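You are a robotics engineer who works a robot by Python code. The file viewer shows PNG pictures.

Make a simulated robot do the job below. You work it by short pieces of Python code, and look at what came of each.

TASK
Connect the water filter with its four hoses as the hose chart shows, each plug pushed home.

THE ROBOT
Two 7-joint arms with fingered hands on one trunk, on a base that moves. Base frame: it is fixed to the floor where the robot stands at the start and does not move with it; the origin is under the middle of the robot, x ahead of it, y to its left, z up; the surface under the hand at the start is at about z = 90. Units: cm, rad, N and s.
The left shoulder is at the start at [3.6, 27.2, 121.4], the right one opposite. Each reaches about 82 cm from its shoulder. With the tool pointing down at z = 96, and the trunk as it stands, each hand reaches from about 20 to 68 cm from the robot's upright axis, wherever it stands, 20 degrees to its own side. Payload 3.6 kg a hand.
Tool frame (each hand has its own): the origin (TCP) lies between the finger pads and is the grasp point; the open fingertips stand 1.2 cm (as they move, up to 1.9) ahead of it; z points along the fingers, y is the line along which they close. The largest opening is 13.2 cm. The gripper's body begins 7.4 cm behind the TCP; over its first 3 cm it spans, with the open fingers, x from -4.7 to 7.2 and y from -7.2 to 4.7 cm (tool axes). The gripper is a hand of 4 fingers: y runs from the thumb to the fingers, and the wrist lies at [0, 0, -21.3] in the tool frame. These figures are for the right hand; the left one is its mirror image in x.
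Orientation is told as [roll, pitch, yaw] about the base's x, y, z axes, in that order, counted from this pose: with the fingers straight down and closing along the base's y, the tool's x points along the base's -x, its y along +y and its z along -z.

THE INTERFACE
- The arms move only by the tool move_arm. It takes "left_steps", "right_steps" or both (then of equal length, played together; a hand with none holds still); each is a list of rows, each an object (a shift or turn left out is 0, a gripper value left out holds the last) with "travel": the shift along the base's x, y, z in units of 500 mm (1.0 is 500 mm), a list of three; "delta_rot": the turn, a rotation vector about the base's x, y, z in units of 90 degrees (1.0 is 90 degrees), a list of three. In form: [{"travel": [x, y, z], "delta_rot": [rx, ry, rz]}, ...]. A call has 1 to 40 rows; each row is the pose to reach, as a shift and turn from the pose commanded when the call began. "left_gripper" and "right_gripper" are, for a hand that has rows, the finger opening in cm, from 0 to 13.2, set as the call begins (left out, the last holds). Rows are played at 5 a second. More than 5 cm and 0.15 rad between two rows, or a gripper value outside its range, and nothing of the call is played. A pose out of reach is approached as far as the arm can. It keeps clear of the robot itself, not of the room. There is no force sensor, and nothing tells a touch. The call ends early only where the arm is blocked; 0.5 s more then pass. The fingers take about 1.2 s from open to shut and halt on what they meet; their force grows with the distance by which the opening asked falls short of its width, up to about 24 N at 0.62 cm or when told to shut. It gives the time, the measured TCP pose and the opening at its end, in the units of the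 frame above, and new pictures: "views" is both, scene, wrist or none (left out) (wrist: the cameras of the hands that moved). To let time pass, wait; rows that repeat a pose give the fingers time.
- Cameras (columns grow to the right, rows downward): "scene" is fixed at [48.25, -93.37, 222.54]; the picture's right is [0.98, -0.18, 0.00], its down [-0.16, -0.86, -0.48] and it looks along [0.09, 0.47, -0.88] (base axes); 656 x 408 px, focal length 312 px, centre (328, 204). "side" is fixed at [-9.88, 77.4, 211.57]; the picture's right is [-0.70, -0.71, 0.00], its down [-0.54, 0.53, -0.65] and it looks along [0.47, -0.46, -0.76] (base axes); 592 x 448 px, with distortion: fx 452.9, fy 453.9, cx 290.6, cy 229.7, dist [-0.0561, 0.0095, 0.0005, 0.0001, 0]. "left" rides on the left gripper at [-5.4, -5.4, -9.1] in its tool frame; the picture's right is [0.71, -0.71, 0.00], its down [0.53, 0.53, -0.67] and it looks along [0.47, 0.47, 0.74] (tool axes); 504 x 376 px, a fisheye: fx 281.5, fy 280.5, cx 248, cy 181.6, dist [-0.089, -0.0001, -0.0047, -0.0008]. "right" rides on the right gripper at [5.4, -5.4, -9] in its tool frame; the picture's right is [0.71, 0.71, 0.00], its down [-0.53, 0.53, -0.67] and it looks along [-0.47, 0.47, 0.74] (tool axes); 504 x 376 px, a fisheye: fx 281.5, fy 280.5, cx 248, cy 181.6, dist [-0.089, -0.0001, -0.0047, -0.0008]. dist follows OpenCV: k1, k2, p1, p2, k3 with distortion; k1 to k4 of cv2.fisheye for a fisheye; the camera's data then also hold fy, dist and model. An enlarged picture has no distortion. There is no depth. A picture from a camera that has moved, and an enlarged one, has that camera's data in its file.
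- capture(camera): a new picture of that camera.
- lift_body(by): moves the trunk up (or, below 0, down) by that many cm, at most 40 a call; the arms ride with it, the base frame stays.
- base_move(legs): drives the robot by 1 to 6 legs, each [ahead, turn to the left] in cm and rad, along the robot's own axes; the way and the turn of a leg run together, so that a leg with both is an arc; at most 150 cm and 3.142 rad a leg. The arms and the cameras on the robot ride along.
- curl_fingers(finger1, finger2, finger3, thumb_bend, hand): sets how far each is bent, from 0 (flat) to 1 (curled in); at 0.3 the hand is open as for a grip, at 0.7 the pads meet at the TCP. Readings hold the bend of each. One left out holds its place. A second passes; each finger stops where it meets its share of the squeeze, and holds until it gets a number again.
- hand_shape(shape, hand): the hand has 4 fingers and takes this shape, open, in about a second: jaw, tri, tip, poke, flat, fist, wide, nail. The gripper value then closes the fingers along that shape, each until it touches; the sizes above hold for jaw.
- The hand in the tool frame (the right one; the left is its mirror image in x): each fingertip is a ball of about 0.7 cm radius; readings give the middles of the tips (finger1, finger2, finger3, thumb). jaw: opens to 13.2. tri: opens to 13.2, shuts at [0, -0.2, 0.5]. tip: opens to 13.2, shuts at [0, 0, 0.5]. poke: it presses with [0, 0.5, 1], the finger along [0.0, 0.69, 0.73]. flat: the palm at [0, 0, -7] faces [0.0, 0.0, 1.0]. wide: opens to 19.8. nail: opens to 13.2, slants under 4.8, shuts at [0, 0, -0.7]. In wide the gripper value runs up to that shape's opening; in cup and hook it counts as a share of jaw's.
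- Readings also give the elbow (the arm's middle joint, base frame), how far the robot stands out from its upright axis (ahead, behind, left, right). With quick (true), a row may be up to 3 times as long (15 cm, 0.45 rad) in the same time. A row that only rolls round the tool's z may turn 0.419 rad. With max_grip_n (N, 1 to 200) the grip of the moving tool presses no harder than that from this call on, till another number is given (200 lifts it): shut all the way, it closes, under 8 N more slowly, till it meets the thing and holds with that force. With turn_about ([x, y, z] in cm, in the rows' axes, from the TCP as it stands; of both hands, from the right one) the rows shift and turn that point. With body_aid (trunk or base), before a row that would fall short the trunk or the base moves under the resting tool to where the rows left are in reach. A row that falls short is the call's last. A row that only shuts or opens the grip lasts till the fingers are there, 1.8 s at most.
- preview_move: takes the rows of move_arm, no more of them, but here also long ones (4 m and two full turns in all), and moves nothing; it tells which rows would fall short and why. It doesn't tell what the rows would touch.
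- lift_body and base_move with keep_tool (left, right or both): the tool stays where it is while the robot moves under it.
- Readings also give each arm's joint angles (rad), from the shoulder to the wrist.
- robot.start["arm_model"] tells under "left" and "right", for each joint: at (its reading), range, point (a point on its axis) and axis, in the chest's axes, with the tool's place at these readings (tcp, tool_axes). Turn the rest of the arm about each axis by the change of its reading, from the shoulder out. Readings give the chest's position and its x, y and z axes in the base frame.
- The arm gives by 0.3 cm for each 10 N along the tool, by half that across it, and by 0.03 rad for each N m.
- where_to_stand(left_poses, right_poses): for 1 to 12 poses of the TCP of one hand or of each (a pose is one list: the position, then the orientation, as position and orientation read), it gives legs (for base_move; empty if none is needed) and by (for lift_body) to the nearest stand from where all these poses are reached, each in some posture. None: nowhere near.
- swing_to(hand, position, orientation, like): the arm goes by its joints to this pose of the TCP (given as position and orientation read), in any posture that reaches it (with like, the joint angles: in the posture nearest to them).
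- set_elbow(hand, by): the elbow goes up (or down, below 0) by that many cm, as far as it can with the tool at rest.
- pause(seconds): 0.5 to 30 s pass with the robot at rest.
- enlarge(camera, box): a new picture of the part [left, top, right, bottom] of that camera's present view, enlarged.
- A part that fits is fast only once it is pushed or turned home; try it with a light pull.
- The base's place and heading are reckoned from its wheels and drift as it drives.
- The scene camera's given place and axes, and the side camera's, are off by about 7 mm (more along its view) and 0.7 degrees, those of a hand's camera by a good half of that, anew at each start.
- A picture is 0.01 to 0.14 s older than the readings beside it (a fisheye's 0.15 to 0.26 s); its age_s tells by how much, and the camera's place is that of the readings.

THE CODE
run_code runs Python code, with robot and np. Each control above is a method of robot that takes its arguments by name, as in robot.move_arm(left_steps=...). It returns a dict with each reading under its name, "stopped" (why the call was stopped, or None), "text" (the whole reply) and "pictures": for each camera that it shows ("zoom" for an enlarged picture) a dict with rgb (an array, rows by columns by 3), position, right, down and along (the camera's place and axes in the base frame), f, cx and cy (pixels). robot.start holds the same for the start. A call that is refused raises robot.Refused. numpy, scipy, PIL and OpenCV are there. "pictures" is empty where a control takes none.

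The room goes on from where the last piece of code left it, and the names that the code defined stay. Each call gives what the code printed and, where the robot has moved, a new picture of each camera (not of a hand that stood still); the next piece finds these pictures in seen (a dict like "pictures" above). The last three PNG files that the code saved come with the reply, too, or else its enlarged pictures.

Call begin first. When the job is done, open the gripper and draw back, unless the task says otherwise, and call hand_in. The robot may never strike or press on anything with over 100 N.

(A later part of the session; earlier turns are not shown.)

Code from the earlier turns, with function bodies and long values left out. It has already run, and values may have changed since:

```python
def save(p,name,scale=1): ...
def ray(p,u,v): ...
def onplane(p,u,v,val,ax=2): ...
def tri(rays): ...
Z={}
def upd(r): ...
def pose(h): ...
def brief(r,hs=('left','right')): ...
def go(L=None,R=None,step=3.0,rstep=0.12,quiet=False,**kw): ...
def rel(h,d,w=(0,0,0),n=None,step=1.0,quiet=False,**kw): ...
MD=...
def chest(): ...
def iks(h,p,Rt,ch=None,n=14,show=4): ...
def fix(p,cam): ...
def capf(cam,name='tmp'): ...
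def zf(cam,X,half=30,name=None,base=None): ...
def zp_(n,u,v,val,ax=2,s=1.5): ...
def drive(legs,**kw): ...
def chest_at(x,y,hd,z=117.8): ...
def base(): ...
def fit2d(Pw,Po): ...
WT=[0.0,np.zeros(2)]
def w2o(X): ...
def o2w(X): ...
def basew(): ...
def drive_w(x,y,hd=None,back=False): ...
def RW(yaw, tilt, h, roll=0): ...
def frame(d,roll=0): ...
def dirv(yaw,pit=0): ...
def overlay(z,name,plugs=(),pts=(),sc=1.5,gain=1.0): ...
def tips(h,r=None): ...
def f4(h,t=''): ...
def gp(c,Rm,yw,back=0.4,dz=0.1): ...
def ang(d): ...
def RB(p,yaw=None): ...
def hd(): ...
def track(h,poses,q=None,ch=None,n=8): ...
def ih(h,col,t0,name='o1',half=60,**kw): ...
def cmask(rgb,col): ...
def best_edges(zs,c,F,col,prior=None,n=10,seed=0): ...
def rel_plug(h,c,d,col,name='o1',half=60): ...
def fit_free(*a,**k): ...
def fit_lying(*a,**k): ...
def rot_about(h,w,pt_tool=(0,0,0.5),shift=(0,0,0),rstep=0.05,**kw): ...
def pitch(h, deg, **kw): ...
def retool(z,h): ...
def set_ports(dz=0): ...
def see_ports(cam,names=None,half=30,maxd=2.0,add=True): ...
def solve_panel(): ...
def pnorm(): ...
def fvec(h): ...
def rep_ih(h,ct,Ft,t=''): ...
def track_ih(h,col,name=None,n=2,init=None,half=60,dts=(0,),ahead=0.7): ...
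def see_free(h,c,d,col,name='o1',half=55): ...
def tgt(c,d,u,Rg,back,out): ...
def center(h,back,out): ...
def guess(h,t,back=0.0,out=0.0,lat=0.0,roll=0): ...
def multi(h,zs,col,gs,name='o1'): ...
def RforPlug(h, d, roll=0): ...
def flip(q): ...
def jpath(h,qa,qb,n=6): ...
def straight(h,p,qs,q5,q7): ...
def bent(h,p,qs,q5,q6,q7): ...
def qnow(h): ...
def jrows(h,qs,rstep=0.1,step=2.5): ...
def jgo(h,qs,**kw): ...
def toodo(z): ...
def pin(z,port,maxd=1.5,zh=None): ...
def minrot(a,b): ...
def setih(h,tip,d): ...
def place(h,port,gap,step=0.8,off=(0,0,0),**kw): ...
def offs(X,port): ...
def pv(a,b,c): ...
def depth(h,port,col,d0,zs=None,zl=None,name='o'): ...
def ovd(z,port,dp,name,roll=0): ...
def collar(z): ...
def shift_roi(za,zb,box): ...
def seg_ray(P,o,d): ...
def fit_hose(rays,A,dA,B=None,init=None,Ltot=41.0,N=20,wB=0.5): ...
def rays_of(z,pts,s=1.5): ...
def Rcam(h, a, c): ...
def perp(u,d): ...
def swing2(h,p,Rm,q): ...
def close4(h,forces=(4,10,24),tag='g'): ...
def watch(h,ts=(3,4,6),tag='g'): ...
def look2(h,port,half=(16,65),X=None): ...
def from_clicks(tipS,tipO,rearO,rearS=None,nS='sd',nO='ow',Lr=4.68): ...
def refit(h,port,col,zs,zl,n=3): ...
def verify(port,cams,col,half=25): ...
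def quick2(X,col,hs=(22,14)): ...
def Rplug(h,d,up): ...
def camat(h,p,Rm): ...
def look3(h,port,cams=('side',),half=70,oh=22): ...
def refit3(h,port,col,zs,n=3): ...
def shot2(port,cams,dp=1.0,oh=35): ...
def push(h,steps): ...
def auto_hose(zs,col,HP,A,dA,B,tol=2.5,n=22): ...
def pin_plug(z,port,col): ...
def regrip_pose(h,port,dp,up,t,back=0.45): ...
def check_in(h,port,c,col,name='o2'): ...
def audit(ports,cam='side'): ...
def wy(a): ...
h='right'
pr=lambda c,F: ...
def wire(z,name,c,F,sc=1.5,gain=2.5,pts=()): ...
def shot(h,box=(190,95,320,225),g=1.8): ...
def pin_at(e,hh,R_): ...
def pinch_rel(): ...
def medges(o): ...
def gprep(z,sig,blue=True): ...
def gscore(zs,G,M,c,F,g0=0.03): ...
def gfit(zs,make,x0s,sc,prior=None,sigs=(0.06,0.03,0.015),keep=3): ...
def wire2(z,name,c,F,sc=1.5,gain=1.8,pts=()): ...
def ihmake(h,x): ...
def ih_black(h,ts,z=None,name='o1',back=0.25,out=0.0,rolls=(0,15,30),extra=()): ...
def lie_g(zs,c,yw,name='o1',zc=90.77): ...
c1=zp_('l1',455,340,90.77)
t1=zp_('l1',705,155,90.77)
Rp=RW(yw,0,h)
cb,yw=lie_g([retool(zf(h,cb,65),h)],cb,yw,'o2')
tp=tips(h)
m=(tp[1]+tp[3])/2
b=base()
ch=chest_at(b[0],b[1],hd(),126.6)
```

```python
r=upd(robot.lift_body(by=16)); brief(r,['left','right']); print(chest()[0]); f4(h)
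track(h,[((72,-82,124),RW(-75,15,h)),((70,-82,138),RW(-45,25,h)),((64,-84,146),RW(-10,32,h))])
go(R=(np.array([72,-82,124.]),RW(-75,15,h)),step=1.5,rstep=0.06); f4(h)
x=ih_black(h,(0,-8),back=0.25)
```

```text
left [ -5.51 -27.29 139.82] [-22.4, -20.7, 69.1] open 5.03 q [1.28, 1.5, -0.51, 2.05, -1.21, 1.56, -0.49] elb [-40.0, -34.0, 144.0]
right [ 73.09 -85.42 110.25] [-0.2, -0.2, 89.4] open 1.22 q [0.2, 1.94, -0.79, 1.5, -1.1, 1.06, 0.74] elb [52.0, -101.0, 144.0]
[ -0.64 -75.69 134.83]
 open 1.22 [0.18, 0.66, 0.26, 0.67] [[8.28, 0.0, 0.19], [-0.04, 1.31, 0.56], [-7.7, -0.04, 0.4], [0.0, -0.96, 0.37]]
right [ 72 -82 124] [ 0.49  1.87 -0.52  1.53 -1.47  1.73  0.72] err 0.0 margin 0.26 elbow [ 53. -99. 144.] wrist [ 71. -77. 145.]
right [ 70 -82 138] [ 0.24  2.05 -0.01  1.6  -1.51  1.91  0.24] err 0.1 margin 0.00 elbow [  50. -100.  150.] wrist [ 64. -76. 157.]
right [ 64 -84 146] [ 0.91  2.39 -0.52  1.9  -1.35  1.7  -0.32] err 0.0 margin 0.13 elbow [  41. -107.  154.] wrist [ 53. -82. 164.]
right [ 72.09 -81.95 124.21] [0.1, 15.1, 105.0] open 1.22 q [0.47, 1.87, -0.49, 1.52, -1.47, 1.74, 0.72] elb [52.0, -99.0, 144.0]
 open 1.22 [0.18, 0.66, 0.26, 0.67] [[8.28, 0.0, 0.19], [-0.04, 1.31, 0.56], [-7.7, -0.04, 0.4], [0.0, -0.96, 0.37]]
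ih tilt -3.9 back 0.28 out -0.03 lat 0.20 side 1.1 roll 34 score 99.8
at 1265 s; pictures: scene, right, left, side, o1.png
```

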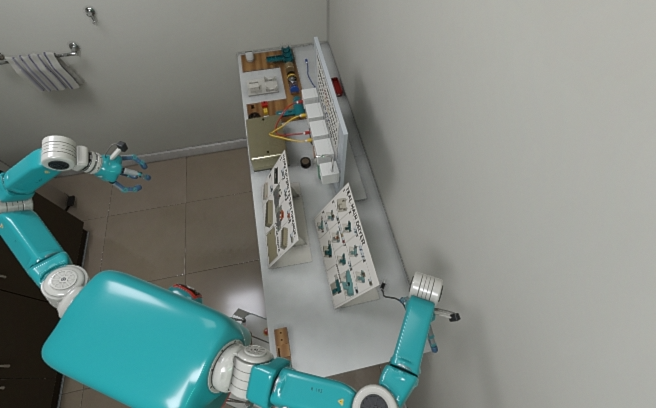

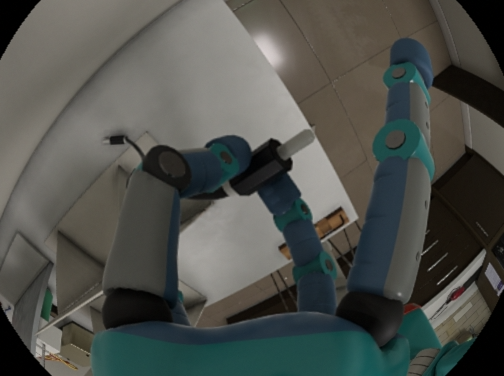

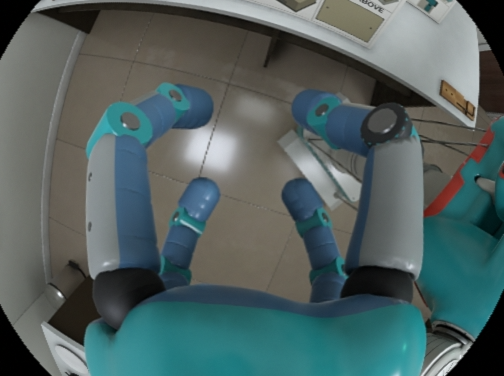

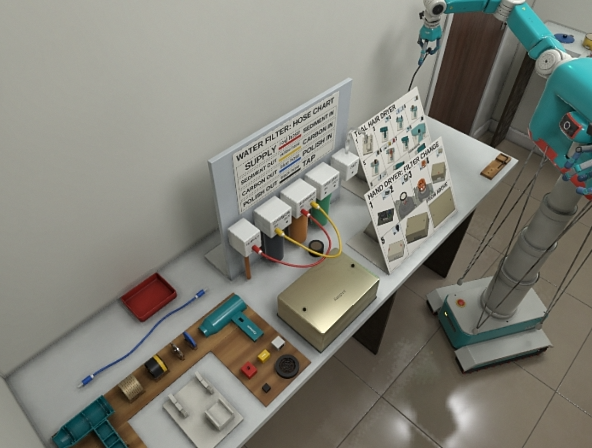

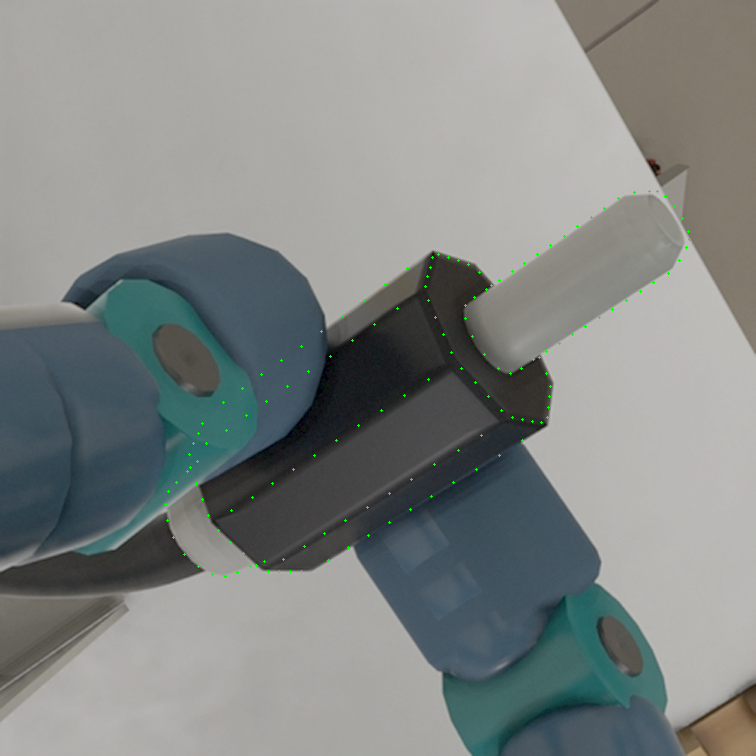

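```python
go(R=(np.array([70,-85,137.]),RW(-50,20,h)),step=1.2,rstep=0.05); f4(h)
go(R=(np.array([64,-85,146.]),RW(-10,32,h)),step=1.2,rstep=0.05); f4(h)
x=ih_black(h,(0,-8),back=0.25)
```

```text
right [ 69.94 -85.12 136.8 ] [0.1, 19.9, 129.7] open 1.22 q [0.57, 2.15, -0.46, 1.6, -1.37, 1.8, 0.24] elb [48.0, -102.0, 151.0]
 open 1.22 [0.18, 0.66, 0.26, 0.67] [[8.28, 0.0, 0.19], [-0.04, 1.31, 0.56], [-7.7, -0.04, 0.4], [0.0, -0.96, 0.37]]
right [ 63.97 -84.99 146.06] [-0.3, 31.9, 170.1] open 1.22 q [0.94, 2.42, -0.55, 1.9, -1.34, 1.7, -0.35] elb [41.0, -107.0, 154.0]
 open 1.22 [0.18, 0.66, 0.26, 0.67] [[8.28, 0.0, 0.19], [-0.04, 1.31, 0.56], [-7.7, -0.04, 0.4], [0.0, -0.96, 0.37]]
ih tilt -4.5 back 0.22 out 0.03 lat 0.24 side 1.6 roll -7 score 105.8
at 1273 s; pictures: scene, right, side, o1.png
```

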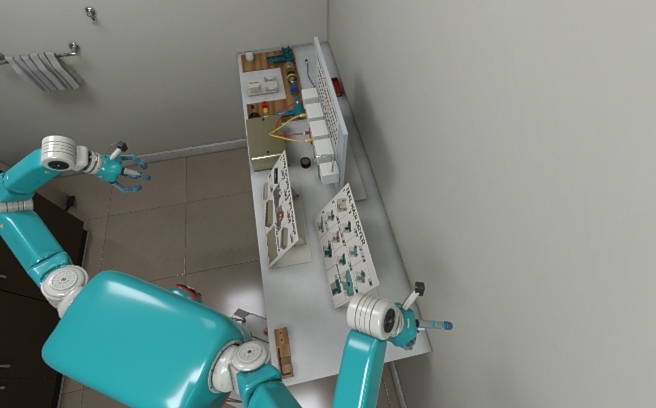

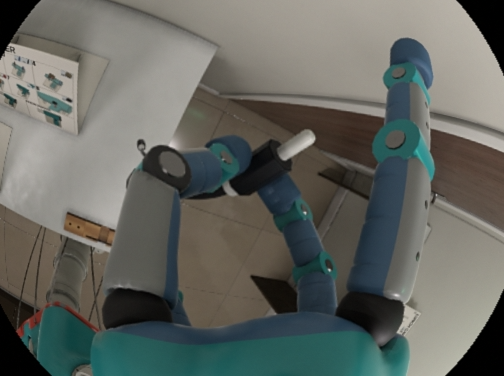

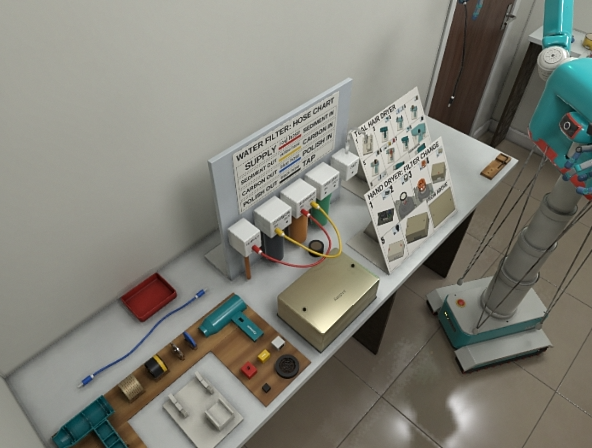

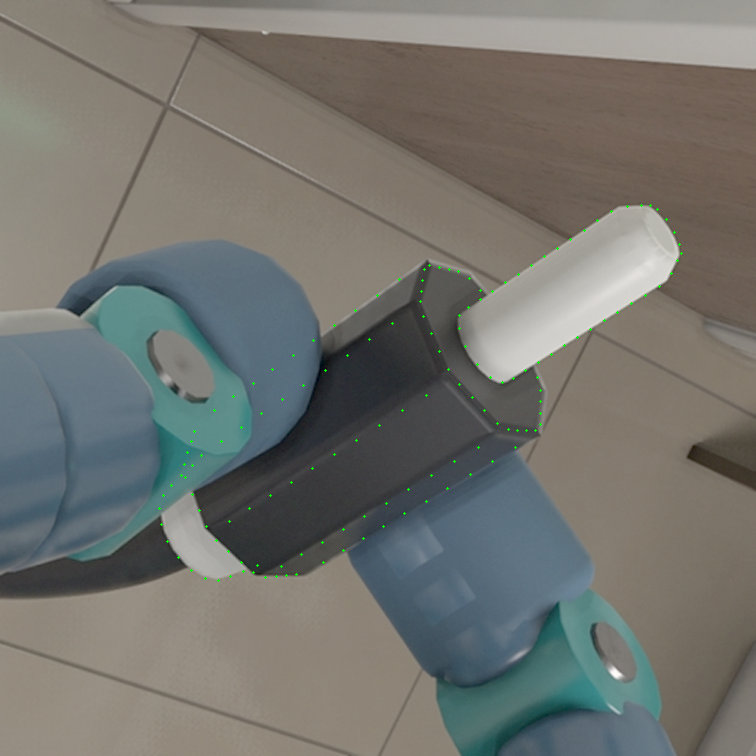

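```python
drive([(-45,0)]); print(basew()); f4(h)
P_=[(RB((40,-45,152)),RW(hd()-40,32,h)),(RB((45,-22,157)),RW(hd()+0,32,h)),(RB((45,0,160)),RW(hd()+40,32,h))]
track(h,P_)
for p_ in P_: go(R=p_,step=2.0,rstep=0.07)
f4(h); x=ih_black(h,(-4,),back=0.25)
```

```text
base [-22.97, -114.37, 1.055] None out [44.5, 25.7, 62.4, 68.4]
[ -15.88 -119.62   62.43]
 open 1.22 [0.18, 0.66, 0.26, 0.67] [[8.28, 0.0, 0.19], [-0.04, 1.31, 0.56], [-7.7, -0.04, 0.4], [0.0, -0.96, 0.37]]
right [  35.9 -101.8  152. ] [-0.09  2.46  0.58  1.55 -1.14  1.58 -0.54] err 0.0 margin 0.09 elbow [  21. -132.  160.] wrist [  25. -106.  170.]
right [ 18.4 -86.1 157. ] [-0.6   2.55  1.44  1.35 -1.15  1.57 -0.73] err 8.2 margin 0.00 elbow [  23. -125.  159.] wrist [  18. -101.  175.]
right [ -0.8 -75.2 160. ] [-0.56  2.55  1.44  1.29 -0.93  1.16 -1.02] err 27.0 margin 0.00 elbow [  22. -125.  159.] wrist [  18. -103.  177.]
right [  35.74 -101.73  152.1 ] [-0.1, 32.2, -159.6] open 1.22 q [-0.11, 2.45, 0.61, 1.55, -1.15, 1.6, -0.52] elb [21.0, -132.0, 160.0]
right [ 24.41 -91.5  155.3 ] [-0.3, 32.0, -133.3] open 1.22 q [-0.73, 2.56, 1.6, 1.41, -1.3, 1.78, -0.64] elb [23.0, -123.0, 157.0]
right [ 24.25 -91.36 155.36] [-0.3, 32.0, -133.3] open 1.22 q [-0.72, 2.56, 1.6, 1.4, -1.3, 1.78, -0.64] elb [23.0, -123.0, 158.0]
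 open 1.22 [0.18, 0.66, 0.26, 0.67] [[8.28, 0.0, 0.19], [-0.04, 1.31, 0.56], [-7.7, -0.04, 0.4], [0.0, -0.96, 0.37]]
ih tilt -9.0 back 0.24 out -0.01 lat 0.20 side 0.8 roll 38 score 97.9
at 1285 s; pictures: scene, right, left, side, o1.png
```

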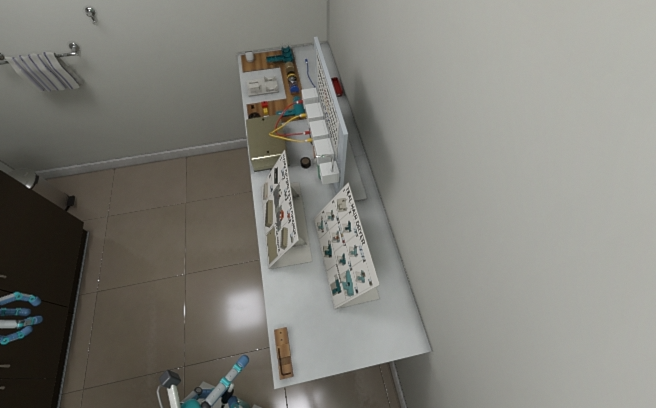

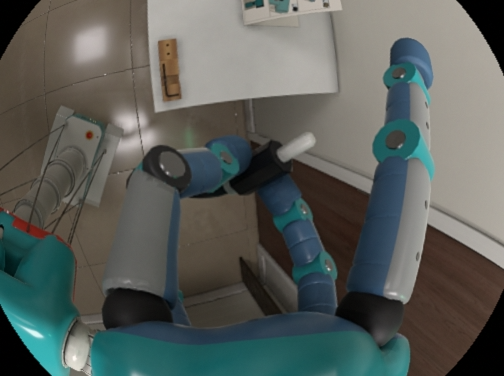

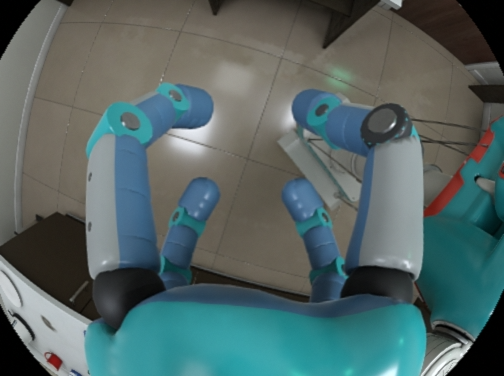

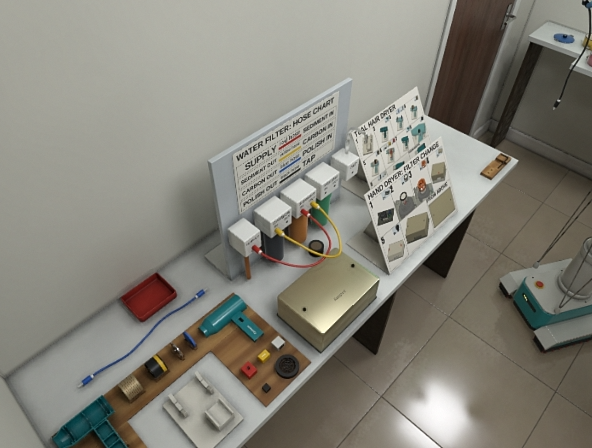

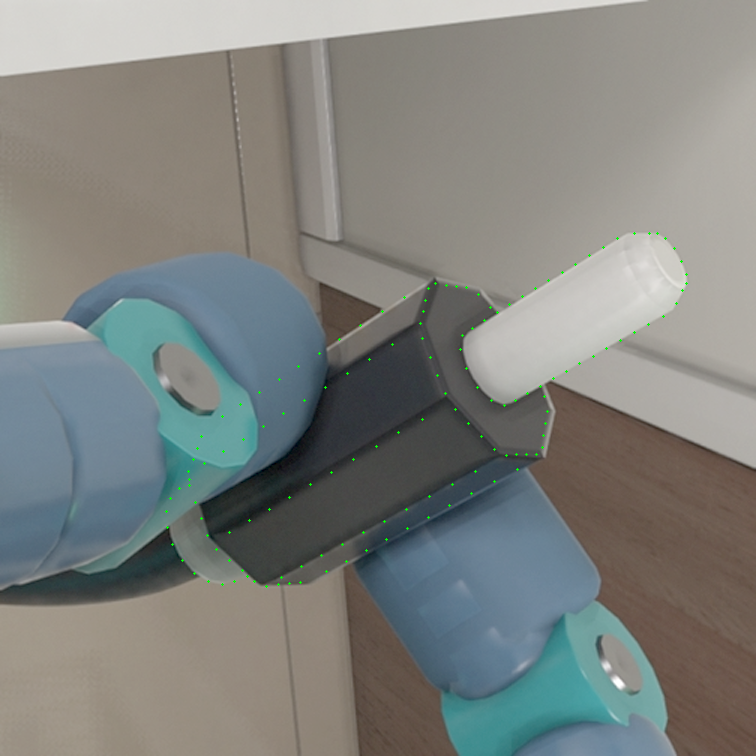

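```python
print(pose(h)[0], base(), chest()[0])
for name,P_ in dict(
  a=[(RB((45,-42,145)),RW(hd()-30,32,h)),(RB((52,-35,135)),RW(hd()-15,32,h)),(RB((52,-15,140)),RW(hd()+10,32,h)),(RB((45,0,158)),RW(hd()+40,32,h))],
  b=[(RB((40,-45,152)),RW(hd()-40,32,h)),(RB((35,-55,143)),RW(hd()-50,32,h)),(RB((52,-35,140)),RW(hd()-15,32,h)),(RB((52,-15,145)),RW(hd()+10,32,h)),(RB((45,0,158)),RW(hd()+40,32,h))]).items():
    print(name); track(h,P_)
iks(h,*pose(h))
```

```text
[ 24.25 -91.36 155.36] [ -22.94 -114.71    1.06] [ -22.8  -114.45  134.59]
a
right [ 35.8 -96.2 145. ] [-0.52  2.34  0.99  1.66 -1.33  1.49 -0.5 ] err 0.0 margin 0.02 elbow [  26. -130.  156.] wrist [  26. -102.  163.]
right [ 33.1 -86.6 135. ] [-0.75  2.52  0.95  1.69 -1.34  1.08 -0.56] err 0.0 margin 0.03 elbow [  25. -124.  155.] wrist [ 25. -95. 153.]
right [ 15.7 -76.8 140. ] [-0.77  2.55  1.21  1.69 -1.27  1.02 -0.63] err 10.9 margin 0.00 elbow [  25. -123.  156.] wrist [ 19. -94. 159.]
right [ -0.8 -75.5 158. ] [-0.45  2.55  1.21  1.48 -0.8   0.98 -1.07] err 22.4 margin 0.00 elbow [  21. -126.  160.] wrist [  16. -101.  173.]
b
right [  35.9 -102.   152. ] [-0.32  2.34  0.94  1.54 -1.3   1.74 -0.48] err 0.0 margin 0.02 elbow [  24. -132.  157.] wrist [  25. -106.  170.]
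right [  42.2 -111.3  143. ] [ 0.    1.93  0.61  1.84 -1.57  1.85 -0.39] err 0.0 margin 0.14 elbow [  29. -139.  147.] wrist [  31. -113.  161.]
right [ 33.1 -86.6 140. ] [-0.67  2.54  0.95  1.58 -1.23  1.17 -0.66] err 0.0 margin 0.00 elbow [  24. -124.  157.] wrist [ 25. -95. 158.]
right [ 15.7 -76.8 145. ] [-1.03  2.55  1.7   1.52 -1.41  1.33 -0.64] err 13.4 margin 0.00 elbow [  26. -121.  153.] wrist [ 20. -95. 164.]
right [ -0.8 -75.5 158. ] [-0.76  2.55  1.7   1.35 -1.09  1.22 -0.95] err 25.7 margin 0.00 elbow [  24. -123.  157.] wrist [  18. -102.  175.]
   right [ 2.46  1.29 -1.61  1.61 -1.26  1.72 -0.55] margin 0.26 elbow [  25. -124.  160.] wrist [  17. -100.  173.]
   right [ 2.64 -0.22  1.87  1.61  1.2   1.64 -2.23] margin 0.17 elbow [  -8. -103.  158.] wrist [  17. -100.  173.]
at 1285 s; pictures: none, as the robot has not moved
```

```python
go(R=(RB((38,-55,141)),RW(hd()-50,32,h)),step=2.0,rstep=0.07)
r=upd(robot.set_elbow(hand=h,by=-8)); brief(r,[h])
P_=[(RB((52,-38,141)),RW(hd()-15,32,h)),(RB((52,-15,146)),RW(hd()+10,32,h)),(RB((45,0,158)),RW(hd()+40,32,h))]
track(h,P_); f4(h)
```

```text
right [  43.71 -108.74  140.85] [-0.1, 32.0, -169.2] open 1.22 q [-0.74, 1.98, 1.24, 1.78, -1.62, 1.74, -0.38] elb [29.0, -138.0, 148.0]
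right [  43.7  -108.73  140.88] [-0.1, 32.0, -169.2] open 1.22 q [-0.74, 1.98, 1.24, 1.78, -1.62, 1.74, -0.38] elb [29.0, -137.0, 148.0]
right [ 35.7 -88.1 141. ] [-0.69  2.49  0.98  1.53 -1.24  1.21 -0.74] err 0.0 margin 0.06 elbow [  25. -125.  156.] wrist [ 28. -96. 159.]
right [ 15.7 -76.8 146. ] [-0.75  2.55  1.31  1.5  -1.21  1.19 -0.69] err 14.2 margin 0.00 elbow [  24. -123.  157.] wrist [ 21. -96. 165.]
right [ -0.8 -75.5 158. ] [-0.51  2.55  1.31  1.35 -0.87  1.09 -1.03] err 26.3 margin 0.00 elbow [  22. -126.  159.] wrist [  18. -102.  175.]
 open 1.22 [0.18, 0.66, 0.26, 0.67] [[8.28, 0.0, 0.19], [-0.04, 1.31, 0.56], [-7.7, -0.04, 0.4], [0.0, -0.96, 0.37]]
at 1290 s; pictures: scene, right, side
```

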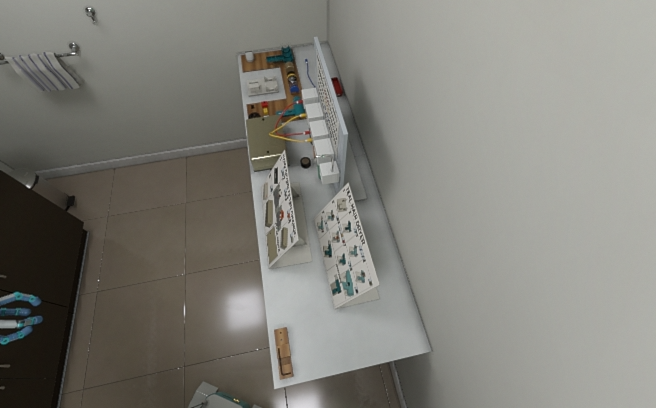

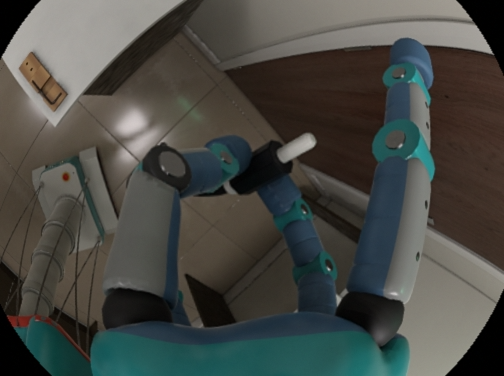

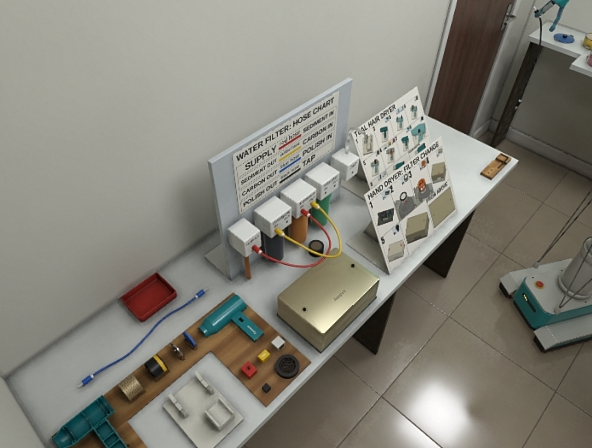

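```python
drive([(-22,0)]); print(basew())
q0=qnow(h); print(MD[h]['ax'][:3])
qa=np.array([-0.6,1.55,1.05,1.78,-1.62,1.6,-0.38]); qb=np.array([0.4,1.45,0.0,1.75,-1.6,1.55,-0.5]); qc=np.array([1.4,1.3,-0.8,1.6,-1.5,1.5,-0.7]); qd=np.array([2.0,0.9,-1.2,1.35,-1.25,1.5,-1.0])
for a,b_ in ((q0,qa),(qa,qb),(qb,qc),(qc,qd)): jpath(h,a,b_,2)
print(o2w(pose(h)[0]))
```

```text
base [-33.91, -134.82, 1.06] None out [44.2, 25.8, 62.4, 63.5]
[ -26.11 -140.43   62.72]
[[-0.   -0.96  0.3 ]
 [-1.   -0.02 -0.06]
 [-0.04 -0.55  0.83]]
    [  32.3 -128.   141.2] z [ 0.52  0.11 -0.85] cam [0.45 0.81 0.38] wrist [  21. -130.  159.] elb [  18. -157.  148.]
    [  35.5 -133.1  137.3] z [ 0.44  0.19 -0.88] cam [0.58 0.69 0.43] wrist [  26. -137.  156.] elb [  17. -162.  143.]
    [  37.4 -136.8  131.8] z [ 0.35  0.29 -0.89] cam [0.7  0.56 0.45] wrist [  30. -143.  151.] elb [  16. -165.  138.]
    [  37.4 -136.8  131.8] z [ 0.35  0.29 -0.89] cam [0.7  0.56 0.45] wrist [  30. -143.  151.] elb [  16. -165.  138.]
    [  35.6 -129.1  126.8] z [ 0.2   0.37 -0.91] cam [0.62 0.67 0.41] wrist [  31. -137.  146.] elb [  19. -160.  134.]
    [  31.7 -119.7  124.8] z [ 0.08  0.39 -0.92] cam [0.44 0.81 0.39] wrist [  30. -128.  144.] elb [  22. -154.  133.]
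    [  31.7 -119.7  124.8] z [ 0.08  0.39 -0.92] cam [0.44 0.81 0.39] wrist [  30. -128.  144.] elb [  22. -154.  133.]
    [  27.2 -110.2  129.9] z [ 0.02  0.47 -0.88] cam [0.2  0.86 0.47] wrist [  27. -120.  149.] elb [  23. -146.  136.]
    [  21.6 -103.2  137.7] z [ 0.04  0.51 -0.86] cam [-0.07  0.86  0.51] wrist [  21. -114.  156.] elb [  22. -140.  143.]
    [  21.6 -103.2  137.7] z [ 0.04  0.51 -0.86] cam [-0.07  0.86  0.51] wrist [  21. -114.  156.] elb [  22. -140.  143.]
    [ 11.6 -97.3 142.7] z [-0.08  0.5  -0.86] cam [-0.36  0.79  0.5 ] wrist [  13. -108.  161.] elb [  19. -133.  148.]
    [  1.  -94.3 148. ] z [-0.09  0.47 -0.88] cam [-0.62  0.66  0.42] wrist [   3. -104.  167.] elb [  13. -128.  154.]
[  39.86 -131.4   141.1 ]
at 1295 s; pictures: scene, right, left, side
```

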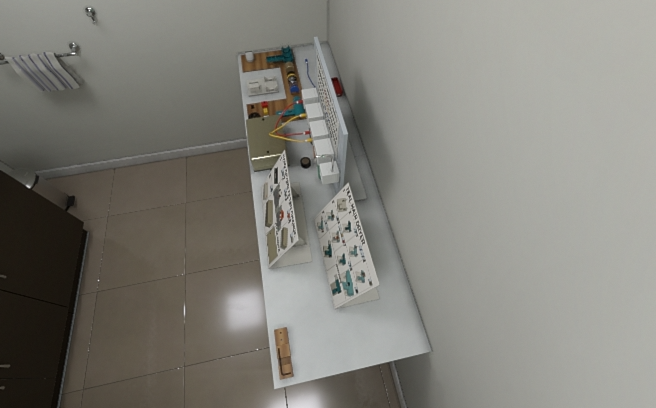

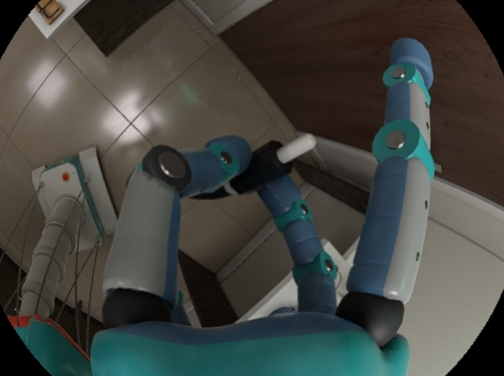

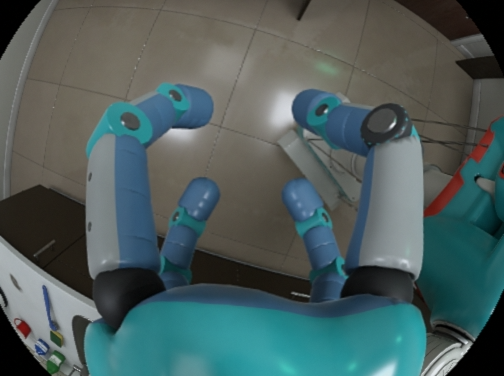

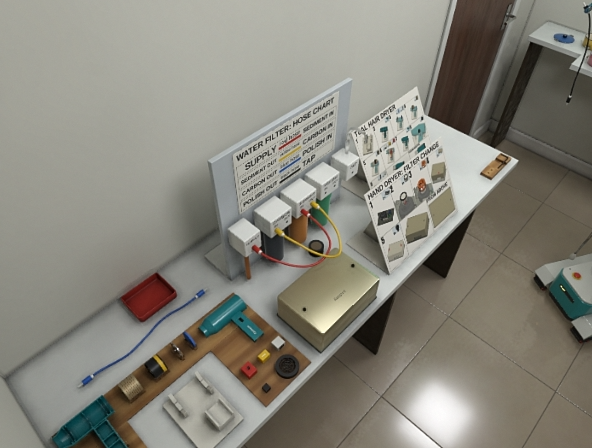

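```python
go(R=(np.array([36.5,-136,129.]),RW(20,30,h)),step=1.5,rstep=0.06)
P_=[((32,-120,124),RW(40,32,h)),((21.6,-103.2,137.7),RW(65,32,h)),(RB((48,-8,152)),RW(hd()+30,32,h)),(RB((45,0,160)),RW(hd()+40,32,h))]
track(h,P_)
```

```text
right [  36.62 -135.7   128.69] [0.0, 30.0, -160.1] open 1.22 q [-0.8, 1.6, 1.08, 1.95, -1.77, 1.5, -0.67] elb [16.0, -165.0, 140.0]
right [  32 -120  124] [-0.51  2.09  0.41  1.95 -1.63  0.91 -0.58] err 0.0 margin 0.42 elbow [  18. -155.  149.] wrist [  23. -127.  142.]
right [  21.6 -103.2  137.7] [-0.74  2.54  0.91  1.53 -1.08  0.99 -1.09] err 0.0 margin 0.01 elbow [  14. -142.  156.] wrist [  17. -113.  156.]
right [ -4.1 -95.9 152. ] [-0.89  2.55  1.71  1.43 -1.21  1.28 -0.91] err 18.0 margin 0.00 elbow [  14. -141.  156.] wrist [   7. -117.  171.]
right [-12.6 -94.6 160. ] [-0.74  2.55  1.71  1.29 -1.09  1.24 -0.96] err 27.1 margin 0.00 elbow [  12. -143.  158.] wrist [   7. -122.  177.]
at 1299 s; pictures: scene, right, side
```

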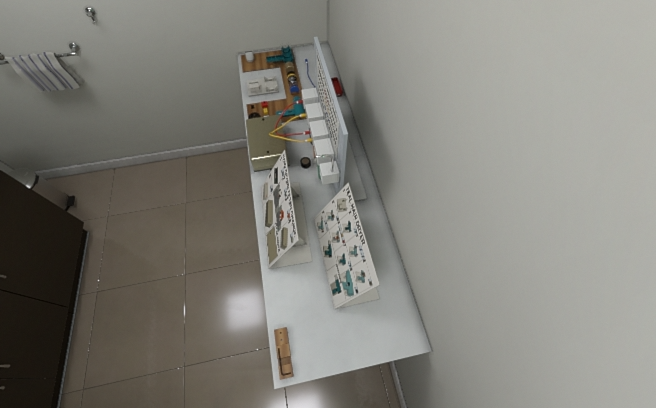

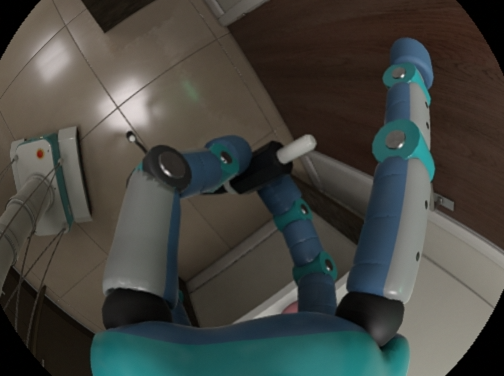

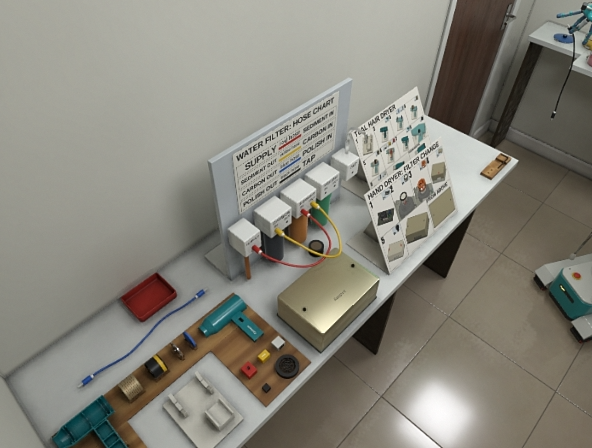

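```python
r=upd(robot.set_elbow(hand=h,by=-12)); brief(r,[h])
track(h,P_)
```

```text
right [  36.66 -135.73  128.71] [0.5, 29.9, -160.0] open 1.22 q [-0.01, 1.28, 0.72, 1.98, -2.07, 1.98, -0.84] elb [19.0, -159.0, 128.0]
right [  32 -120  124] [ 0.37  1.68 -0.21  2.01 -1.83  1.3  -0.64] err 0.0 margin 0.16 elbow [  21. -156.  139.] wrist [  23. -127.  142.]
right [  21.6 -103.2  137.7] [ 1.39  1.26 -0.75  1.7  -1.72  1.61 -0.91] err 0.0 margin 0.38 elbow [  22. -138.  142.] wrist [  17. -113.  156.]
right [ -4.1 -95.9 152. ] [ 2.08  0.84 -1.1   1.42 -1.35  1.59 -0.94] err 0.0 margin 0.36 elbow [  11. -128.  156.] wrist [  -4. -107.  170.]
right [-12.6 -94.6 160. ] [ 2.35  0.62 -1.24  0.99 -1.12  1.61 -1.2 ] err 0.0 margin 0.38 elbow [   2. -126.  161.] wrist [ -10. -106.  178.]
at 1304 s; pictures: scene, side
```

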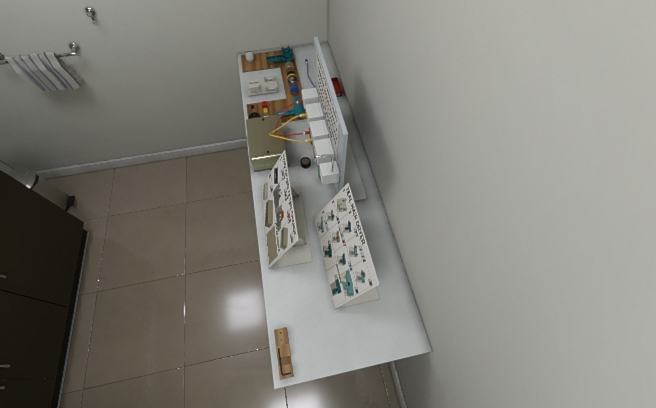

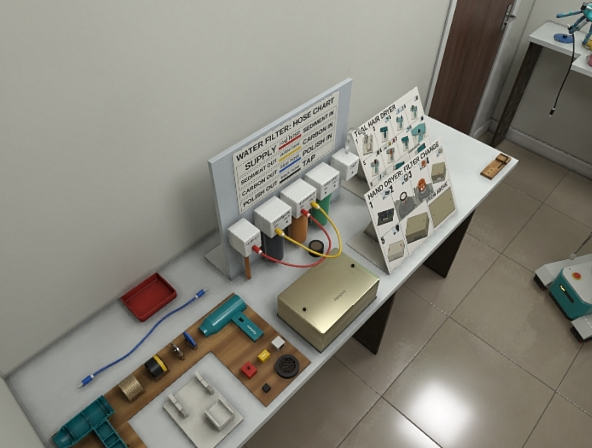

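```python
for p_ in P_:
    r=go(R=(np.array(p_[0],float),p_[1]),step=2.0,rstep=0.07)
    if r['stopped'] or qnow(h)[1]>1.85: break
f4(h); x=ih_black(h,(-8,),back=0.25)
```

```text
right [  31.92 -119.97  124.14] [-0.3, 32.1, -139.9] open 1.22 q [0.32, 1.48, 0.01, 2.01, -1.93, 1.52, -0.71] elb [22.0, -155.0, 133.0]
right [  21.61 -103.24  137.5 ] [-0.1, 31.9, -114.9] open 1.22 q [1.3, 1.14, -0.54, 1.69, -1.82, 1.76, -0.94] elb [22.0, -136.0, 139.0]
right [ -4.13 -95.96 152.07] [-0.1, 32.3, -89.5] open 1.22 q [1.95, 0.74, -0.82, 1.4, -1.53, 1.77, -0.92] elb [11.0, -125.0, 152.0]
right [-12.82 -94.61 159.91] [0.0, 31.6, -79.4] open 1.22 q [2.23, 0.51, -0.88, 0.94, -1.44, 1.8, -1.16] elb [1.0, -123.0, 158.0]
 open 1.22 [0.18, 0.66, 0.26, 0.67] [[8.28, 0.0, 0.19], [-0.04, 1.31, 0.56], [-7.7, -0.04, 0.4], [0.0, -0.96, 0.37]]
ih tilt -17.8 back 0.33 out -0.05 lat 0.20 side -0.5 roll 34 score 90.6
at 1315 s; pictures: scene, right, side, o1.png
```

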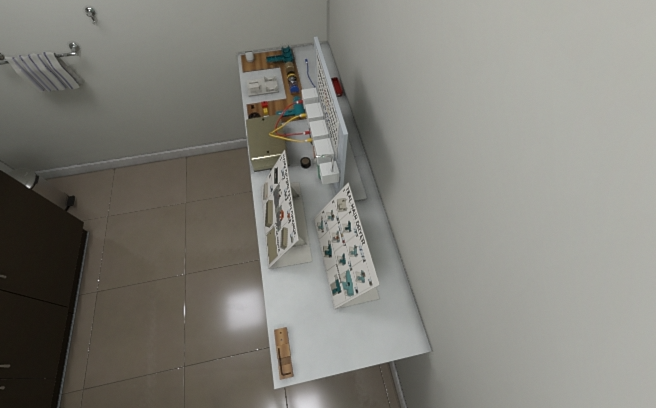

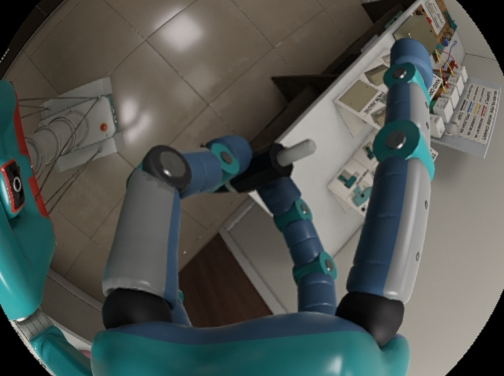

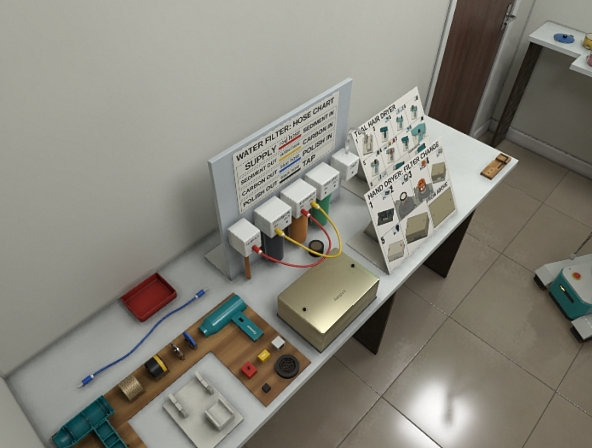

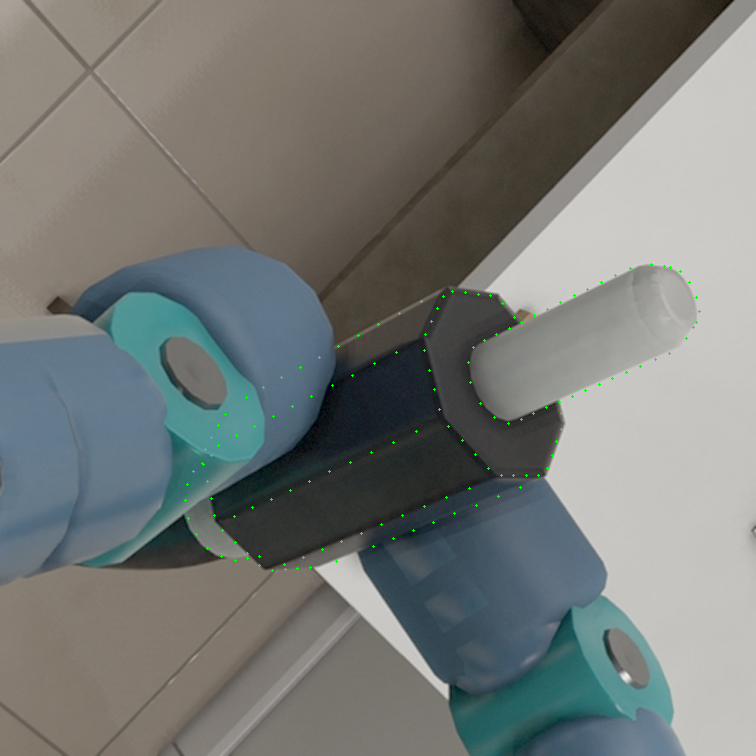

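```python
drive_w(-24,8); print(basew()); f4(h)
```

```text
base [-29.51, 10.54, 1.54] None out [51.1, 25.0, 62.3, 34.1]
[-26.74   4.99  90.22]
 open 1.22 [0.18, 0.66, 0.26, 0.67] [[8.28, 0.0, 0.19], [-0.04, 1.31, 0.56], [-7.7, -0.04, 0.4], [0.0, -0.96, 0.37]]
at 1355 s; pictures: scene, right, left, side
```

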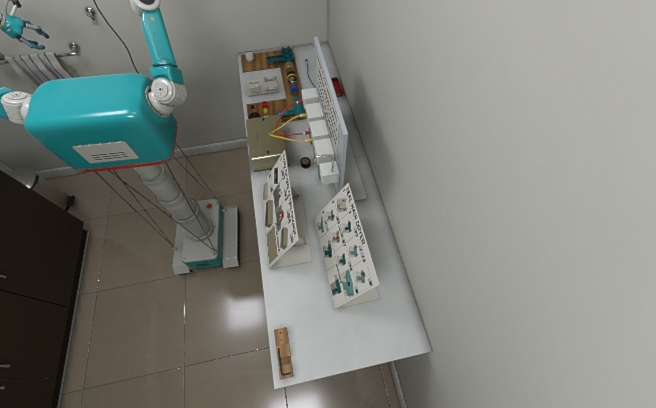

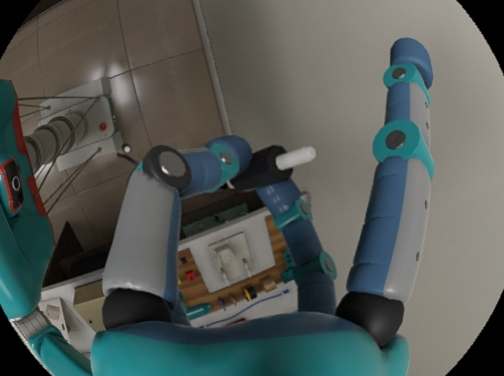

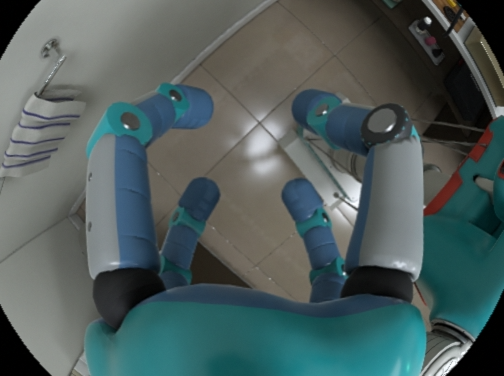

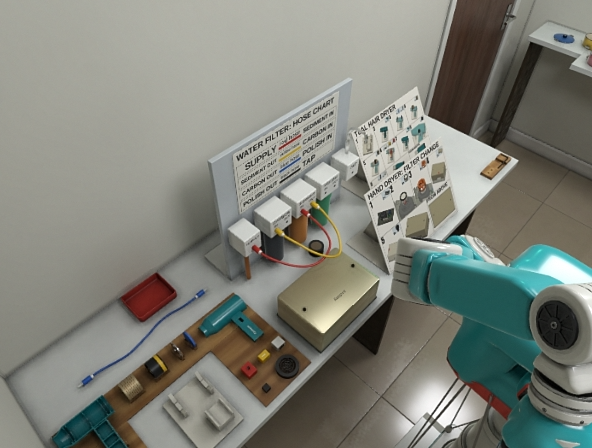

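```python
sr=fix(seen['right'],'right'); sl=fix(seen['left'],'left'); ss=fix(seen['scene'],'scene')
Bo=tri([ray(sr,103.5,127.5),ray(sl,339.5,197.5)]); print(Bo)
Bo=np.array(Bo[0] if isinstance(Bo,tuple) else Bo)
Bw=onplane(ss,210.5,206.5,Bo[2]); print(Bw,o2w(Bo))
x=ih_black(h,(-20,-28),back=0.3)
```

```text
(array([-42.71,  44.74, 133.12]), [11.57027206715076, 11.570272067150778])
[ 19.92 -38.63 133.12] [-41.12  38.71 133.12]
ih tilt -24.5 back 0.33 out -0.06 lat 0.18 side 0.1 roll 35 score 89.4
at 1359 s; pictures: o1.png
```

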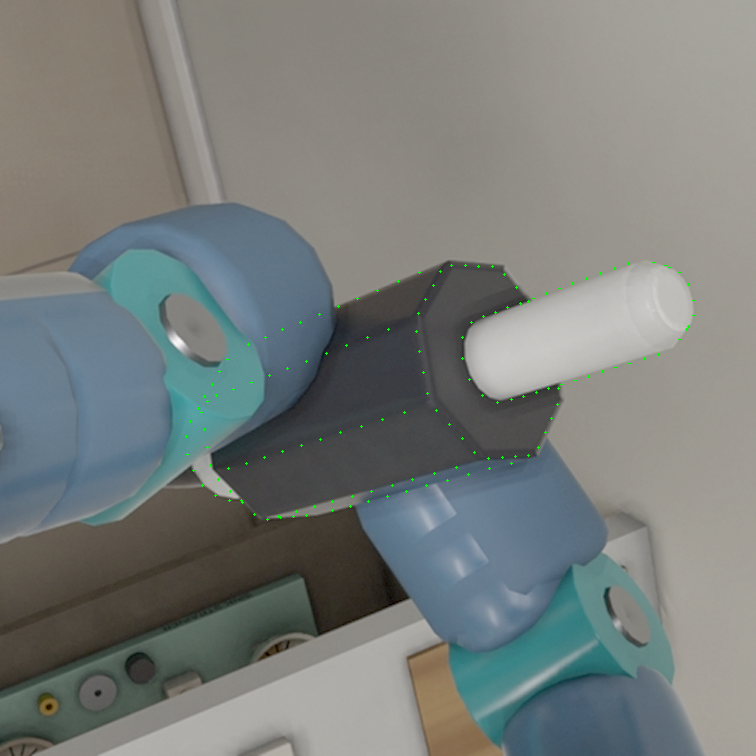

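```python
z=retool(fix(robot.enlarge(camera=h,box=[170,235,300,335])['pictures']['zoom'],h),h); Z['b']=z
overlay(z,'o1',pts=[w2o((67.75,42.66,90.8)),w2o((66.7,83.3,90.8))],gain=1.3)
```

```text
at 1359 s; pictures: o1.png
```

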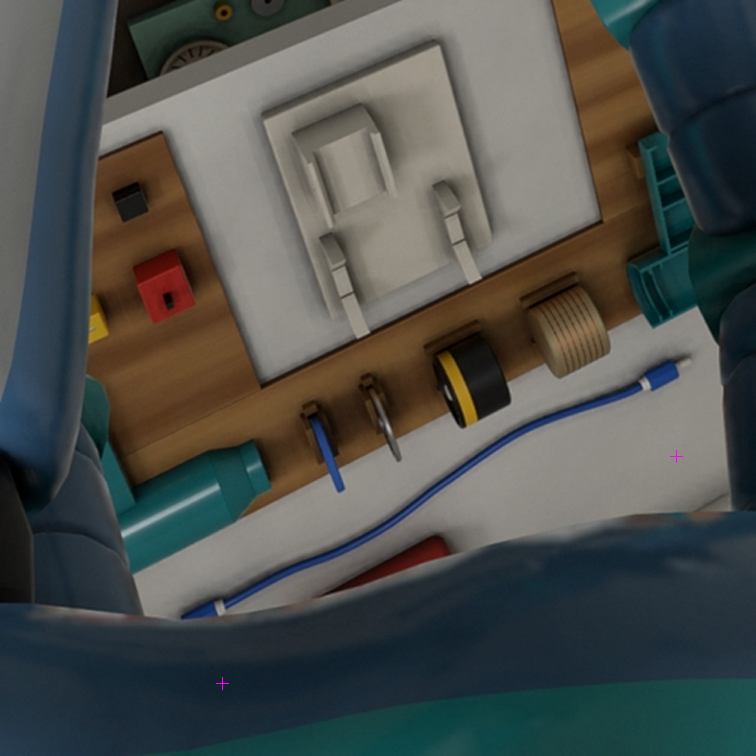

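```python
Po=[zp_('b',200,612,90.8),zp_('b',662,376,90.8)]; print(Po)
th,t=fit2d([(67.75,42.66),(66.7,83.3)],Po); WT[0]=th; WT[1]=t; print(basew())
```

```text
[array([58.28, 45.2 , 90.8 ]), array([57.25, 85.4 , 90.8 ])]
yaw -0.005889309223563594 shift at centre [-9.46  2.32] res [0.22 0.22]
[-20.04   8.21  88.24]
at 1359 s; pictures: none, as the robot has not moved
```

```python
drive([(4.5,0),(0,np.radians(-88.2)),(11.5,0)]); print(basew()); f4(h)
set_ports()
x=ih_black(h,(-25,-32),back=0.3)
save(capf('left','l'),'left.png',2)
```

```text
base [-18.0, 20.3, -0.013] None out [51.1, 26.0, 62.4, 33.9]
[-8.54 17.97 -0.74]
 open 1.22 [0.18, 0.66, 0.26, 0.67] [[8.28, 0.0, 0.19], [-0.04, 1.31, 0.56], [-7.7, -0.04, 0.4], [0.0, -0.96, 0.37]]
ih tilt -25.8 back 0.35 out -0.02 lat 0.21 side 0.3 roll -9 score 91.7
at 1367 s; pictures: scene, right, left, side, o1.png, left.png
```

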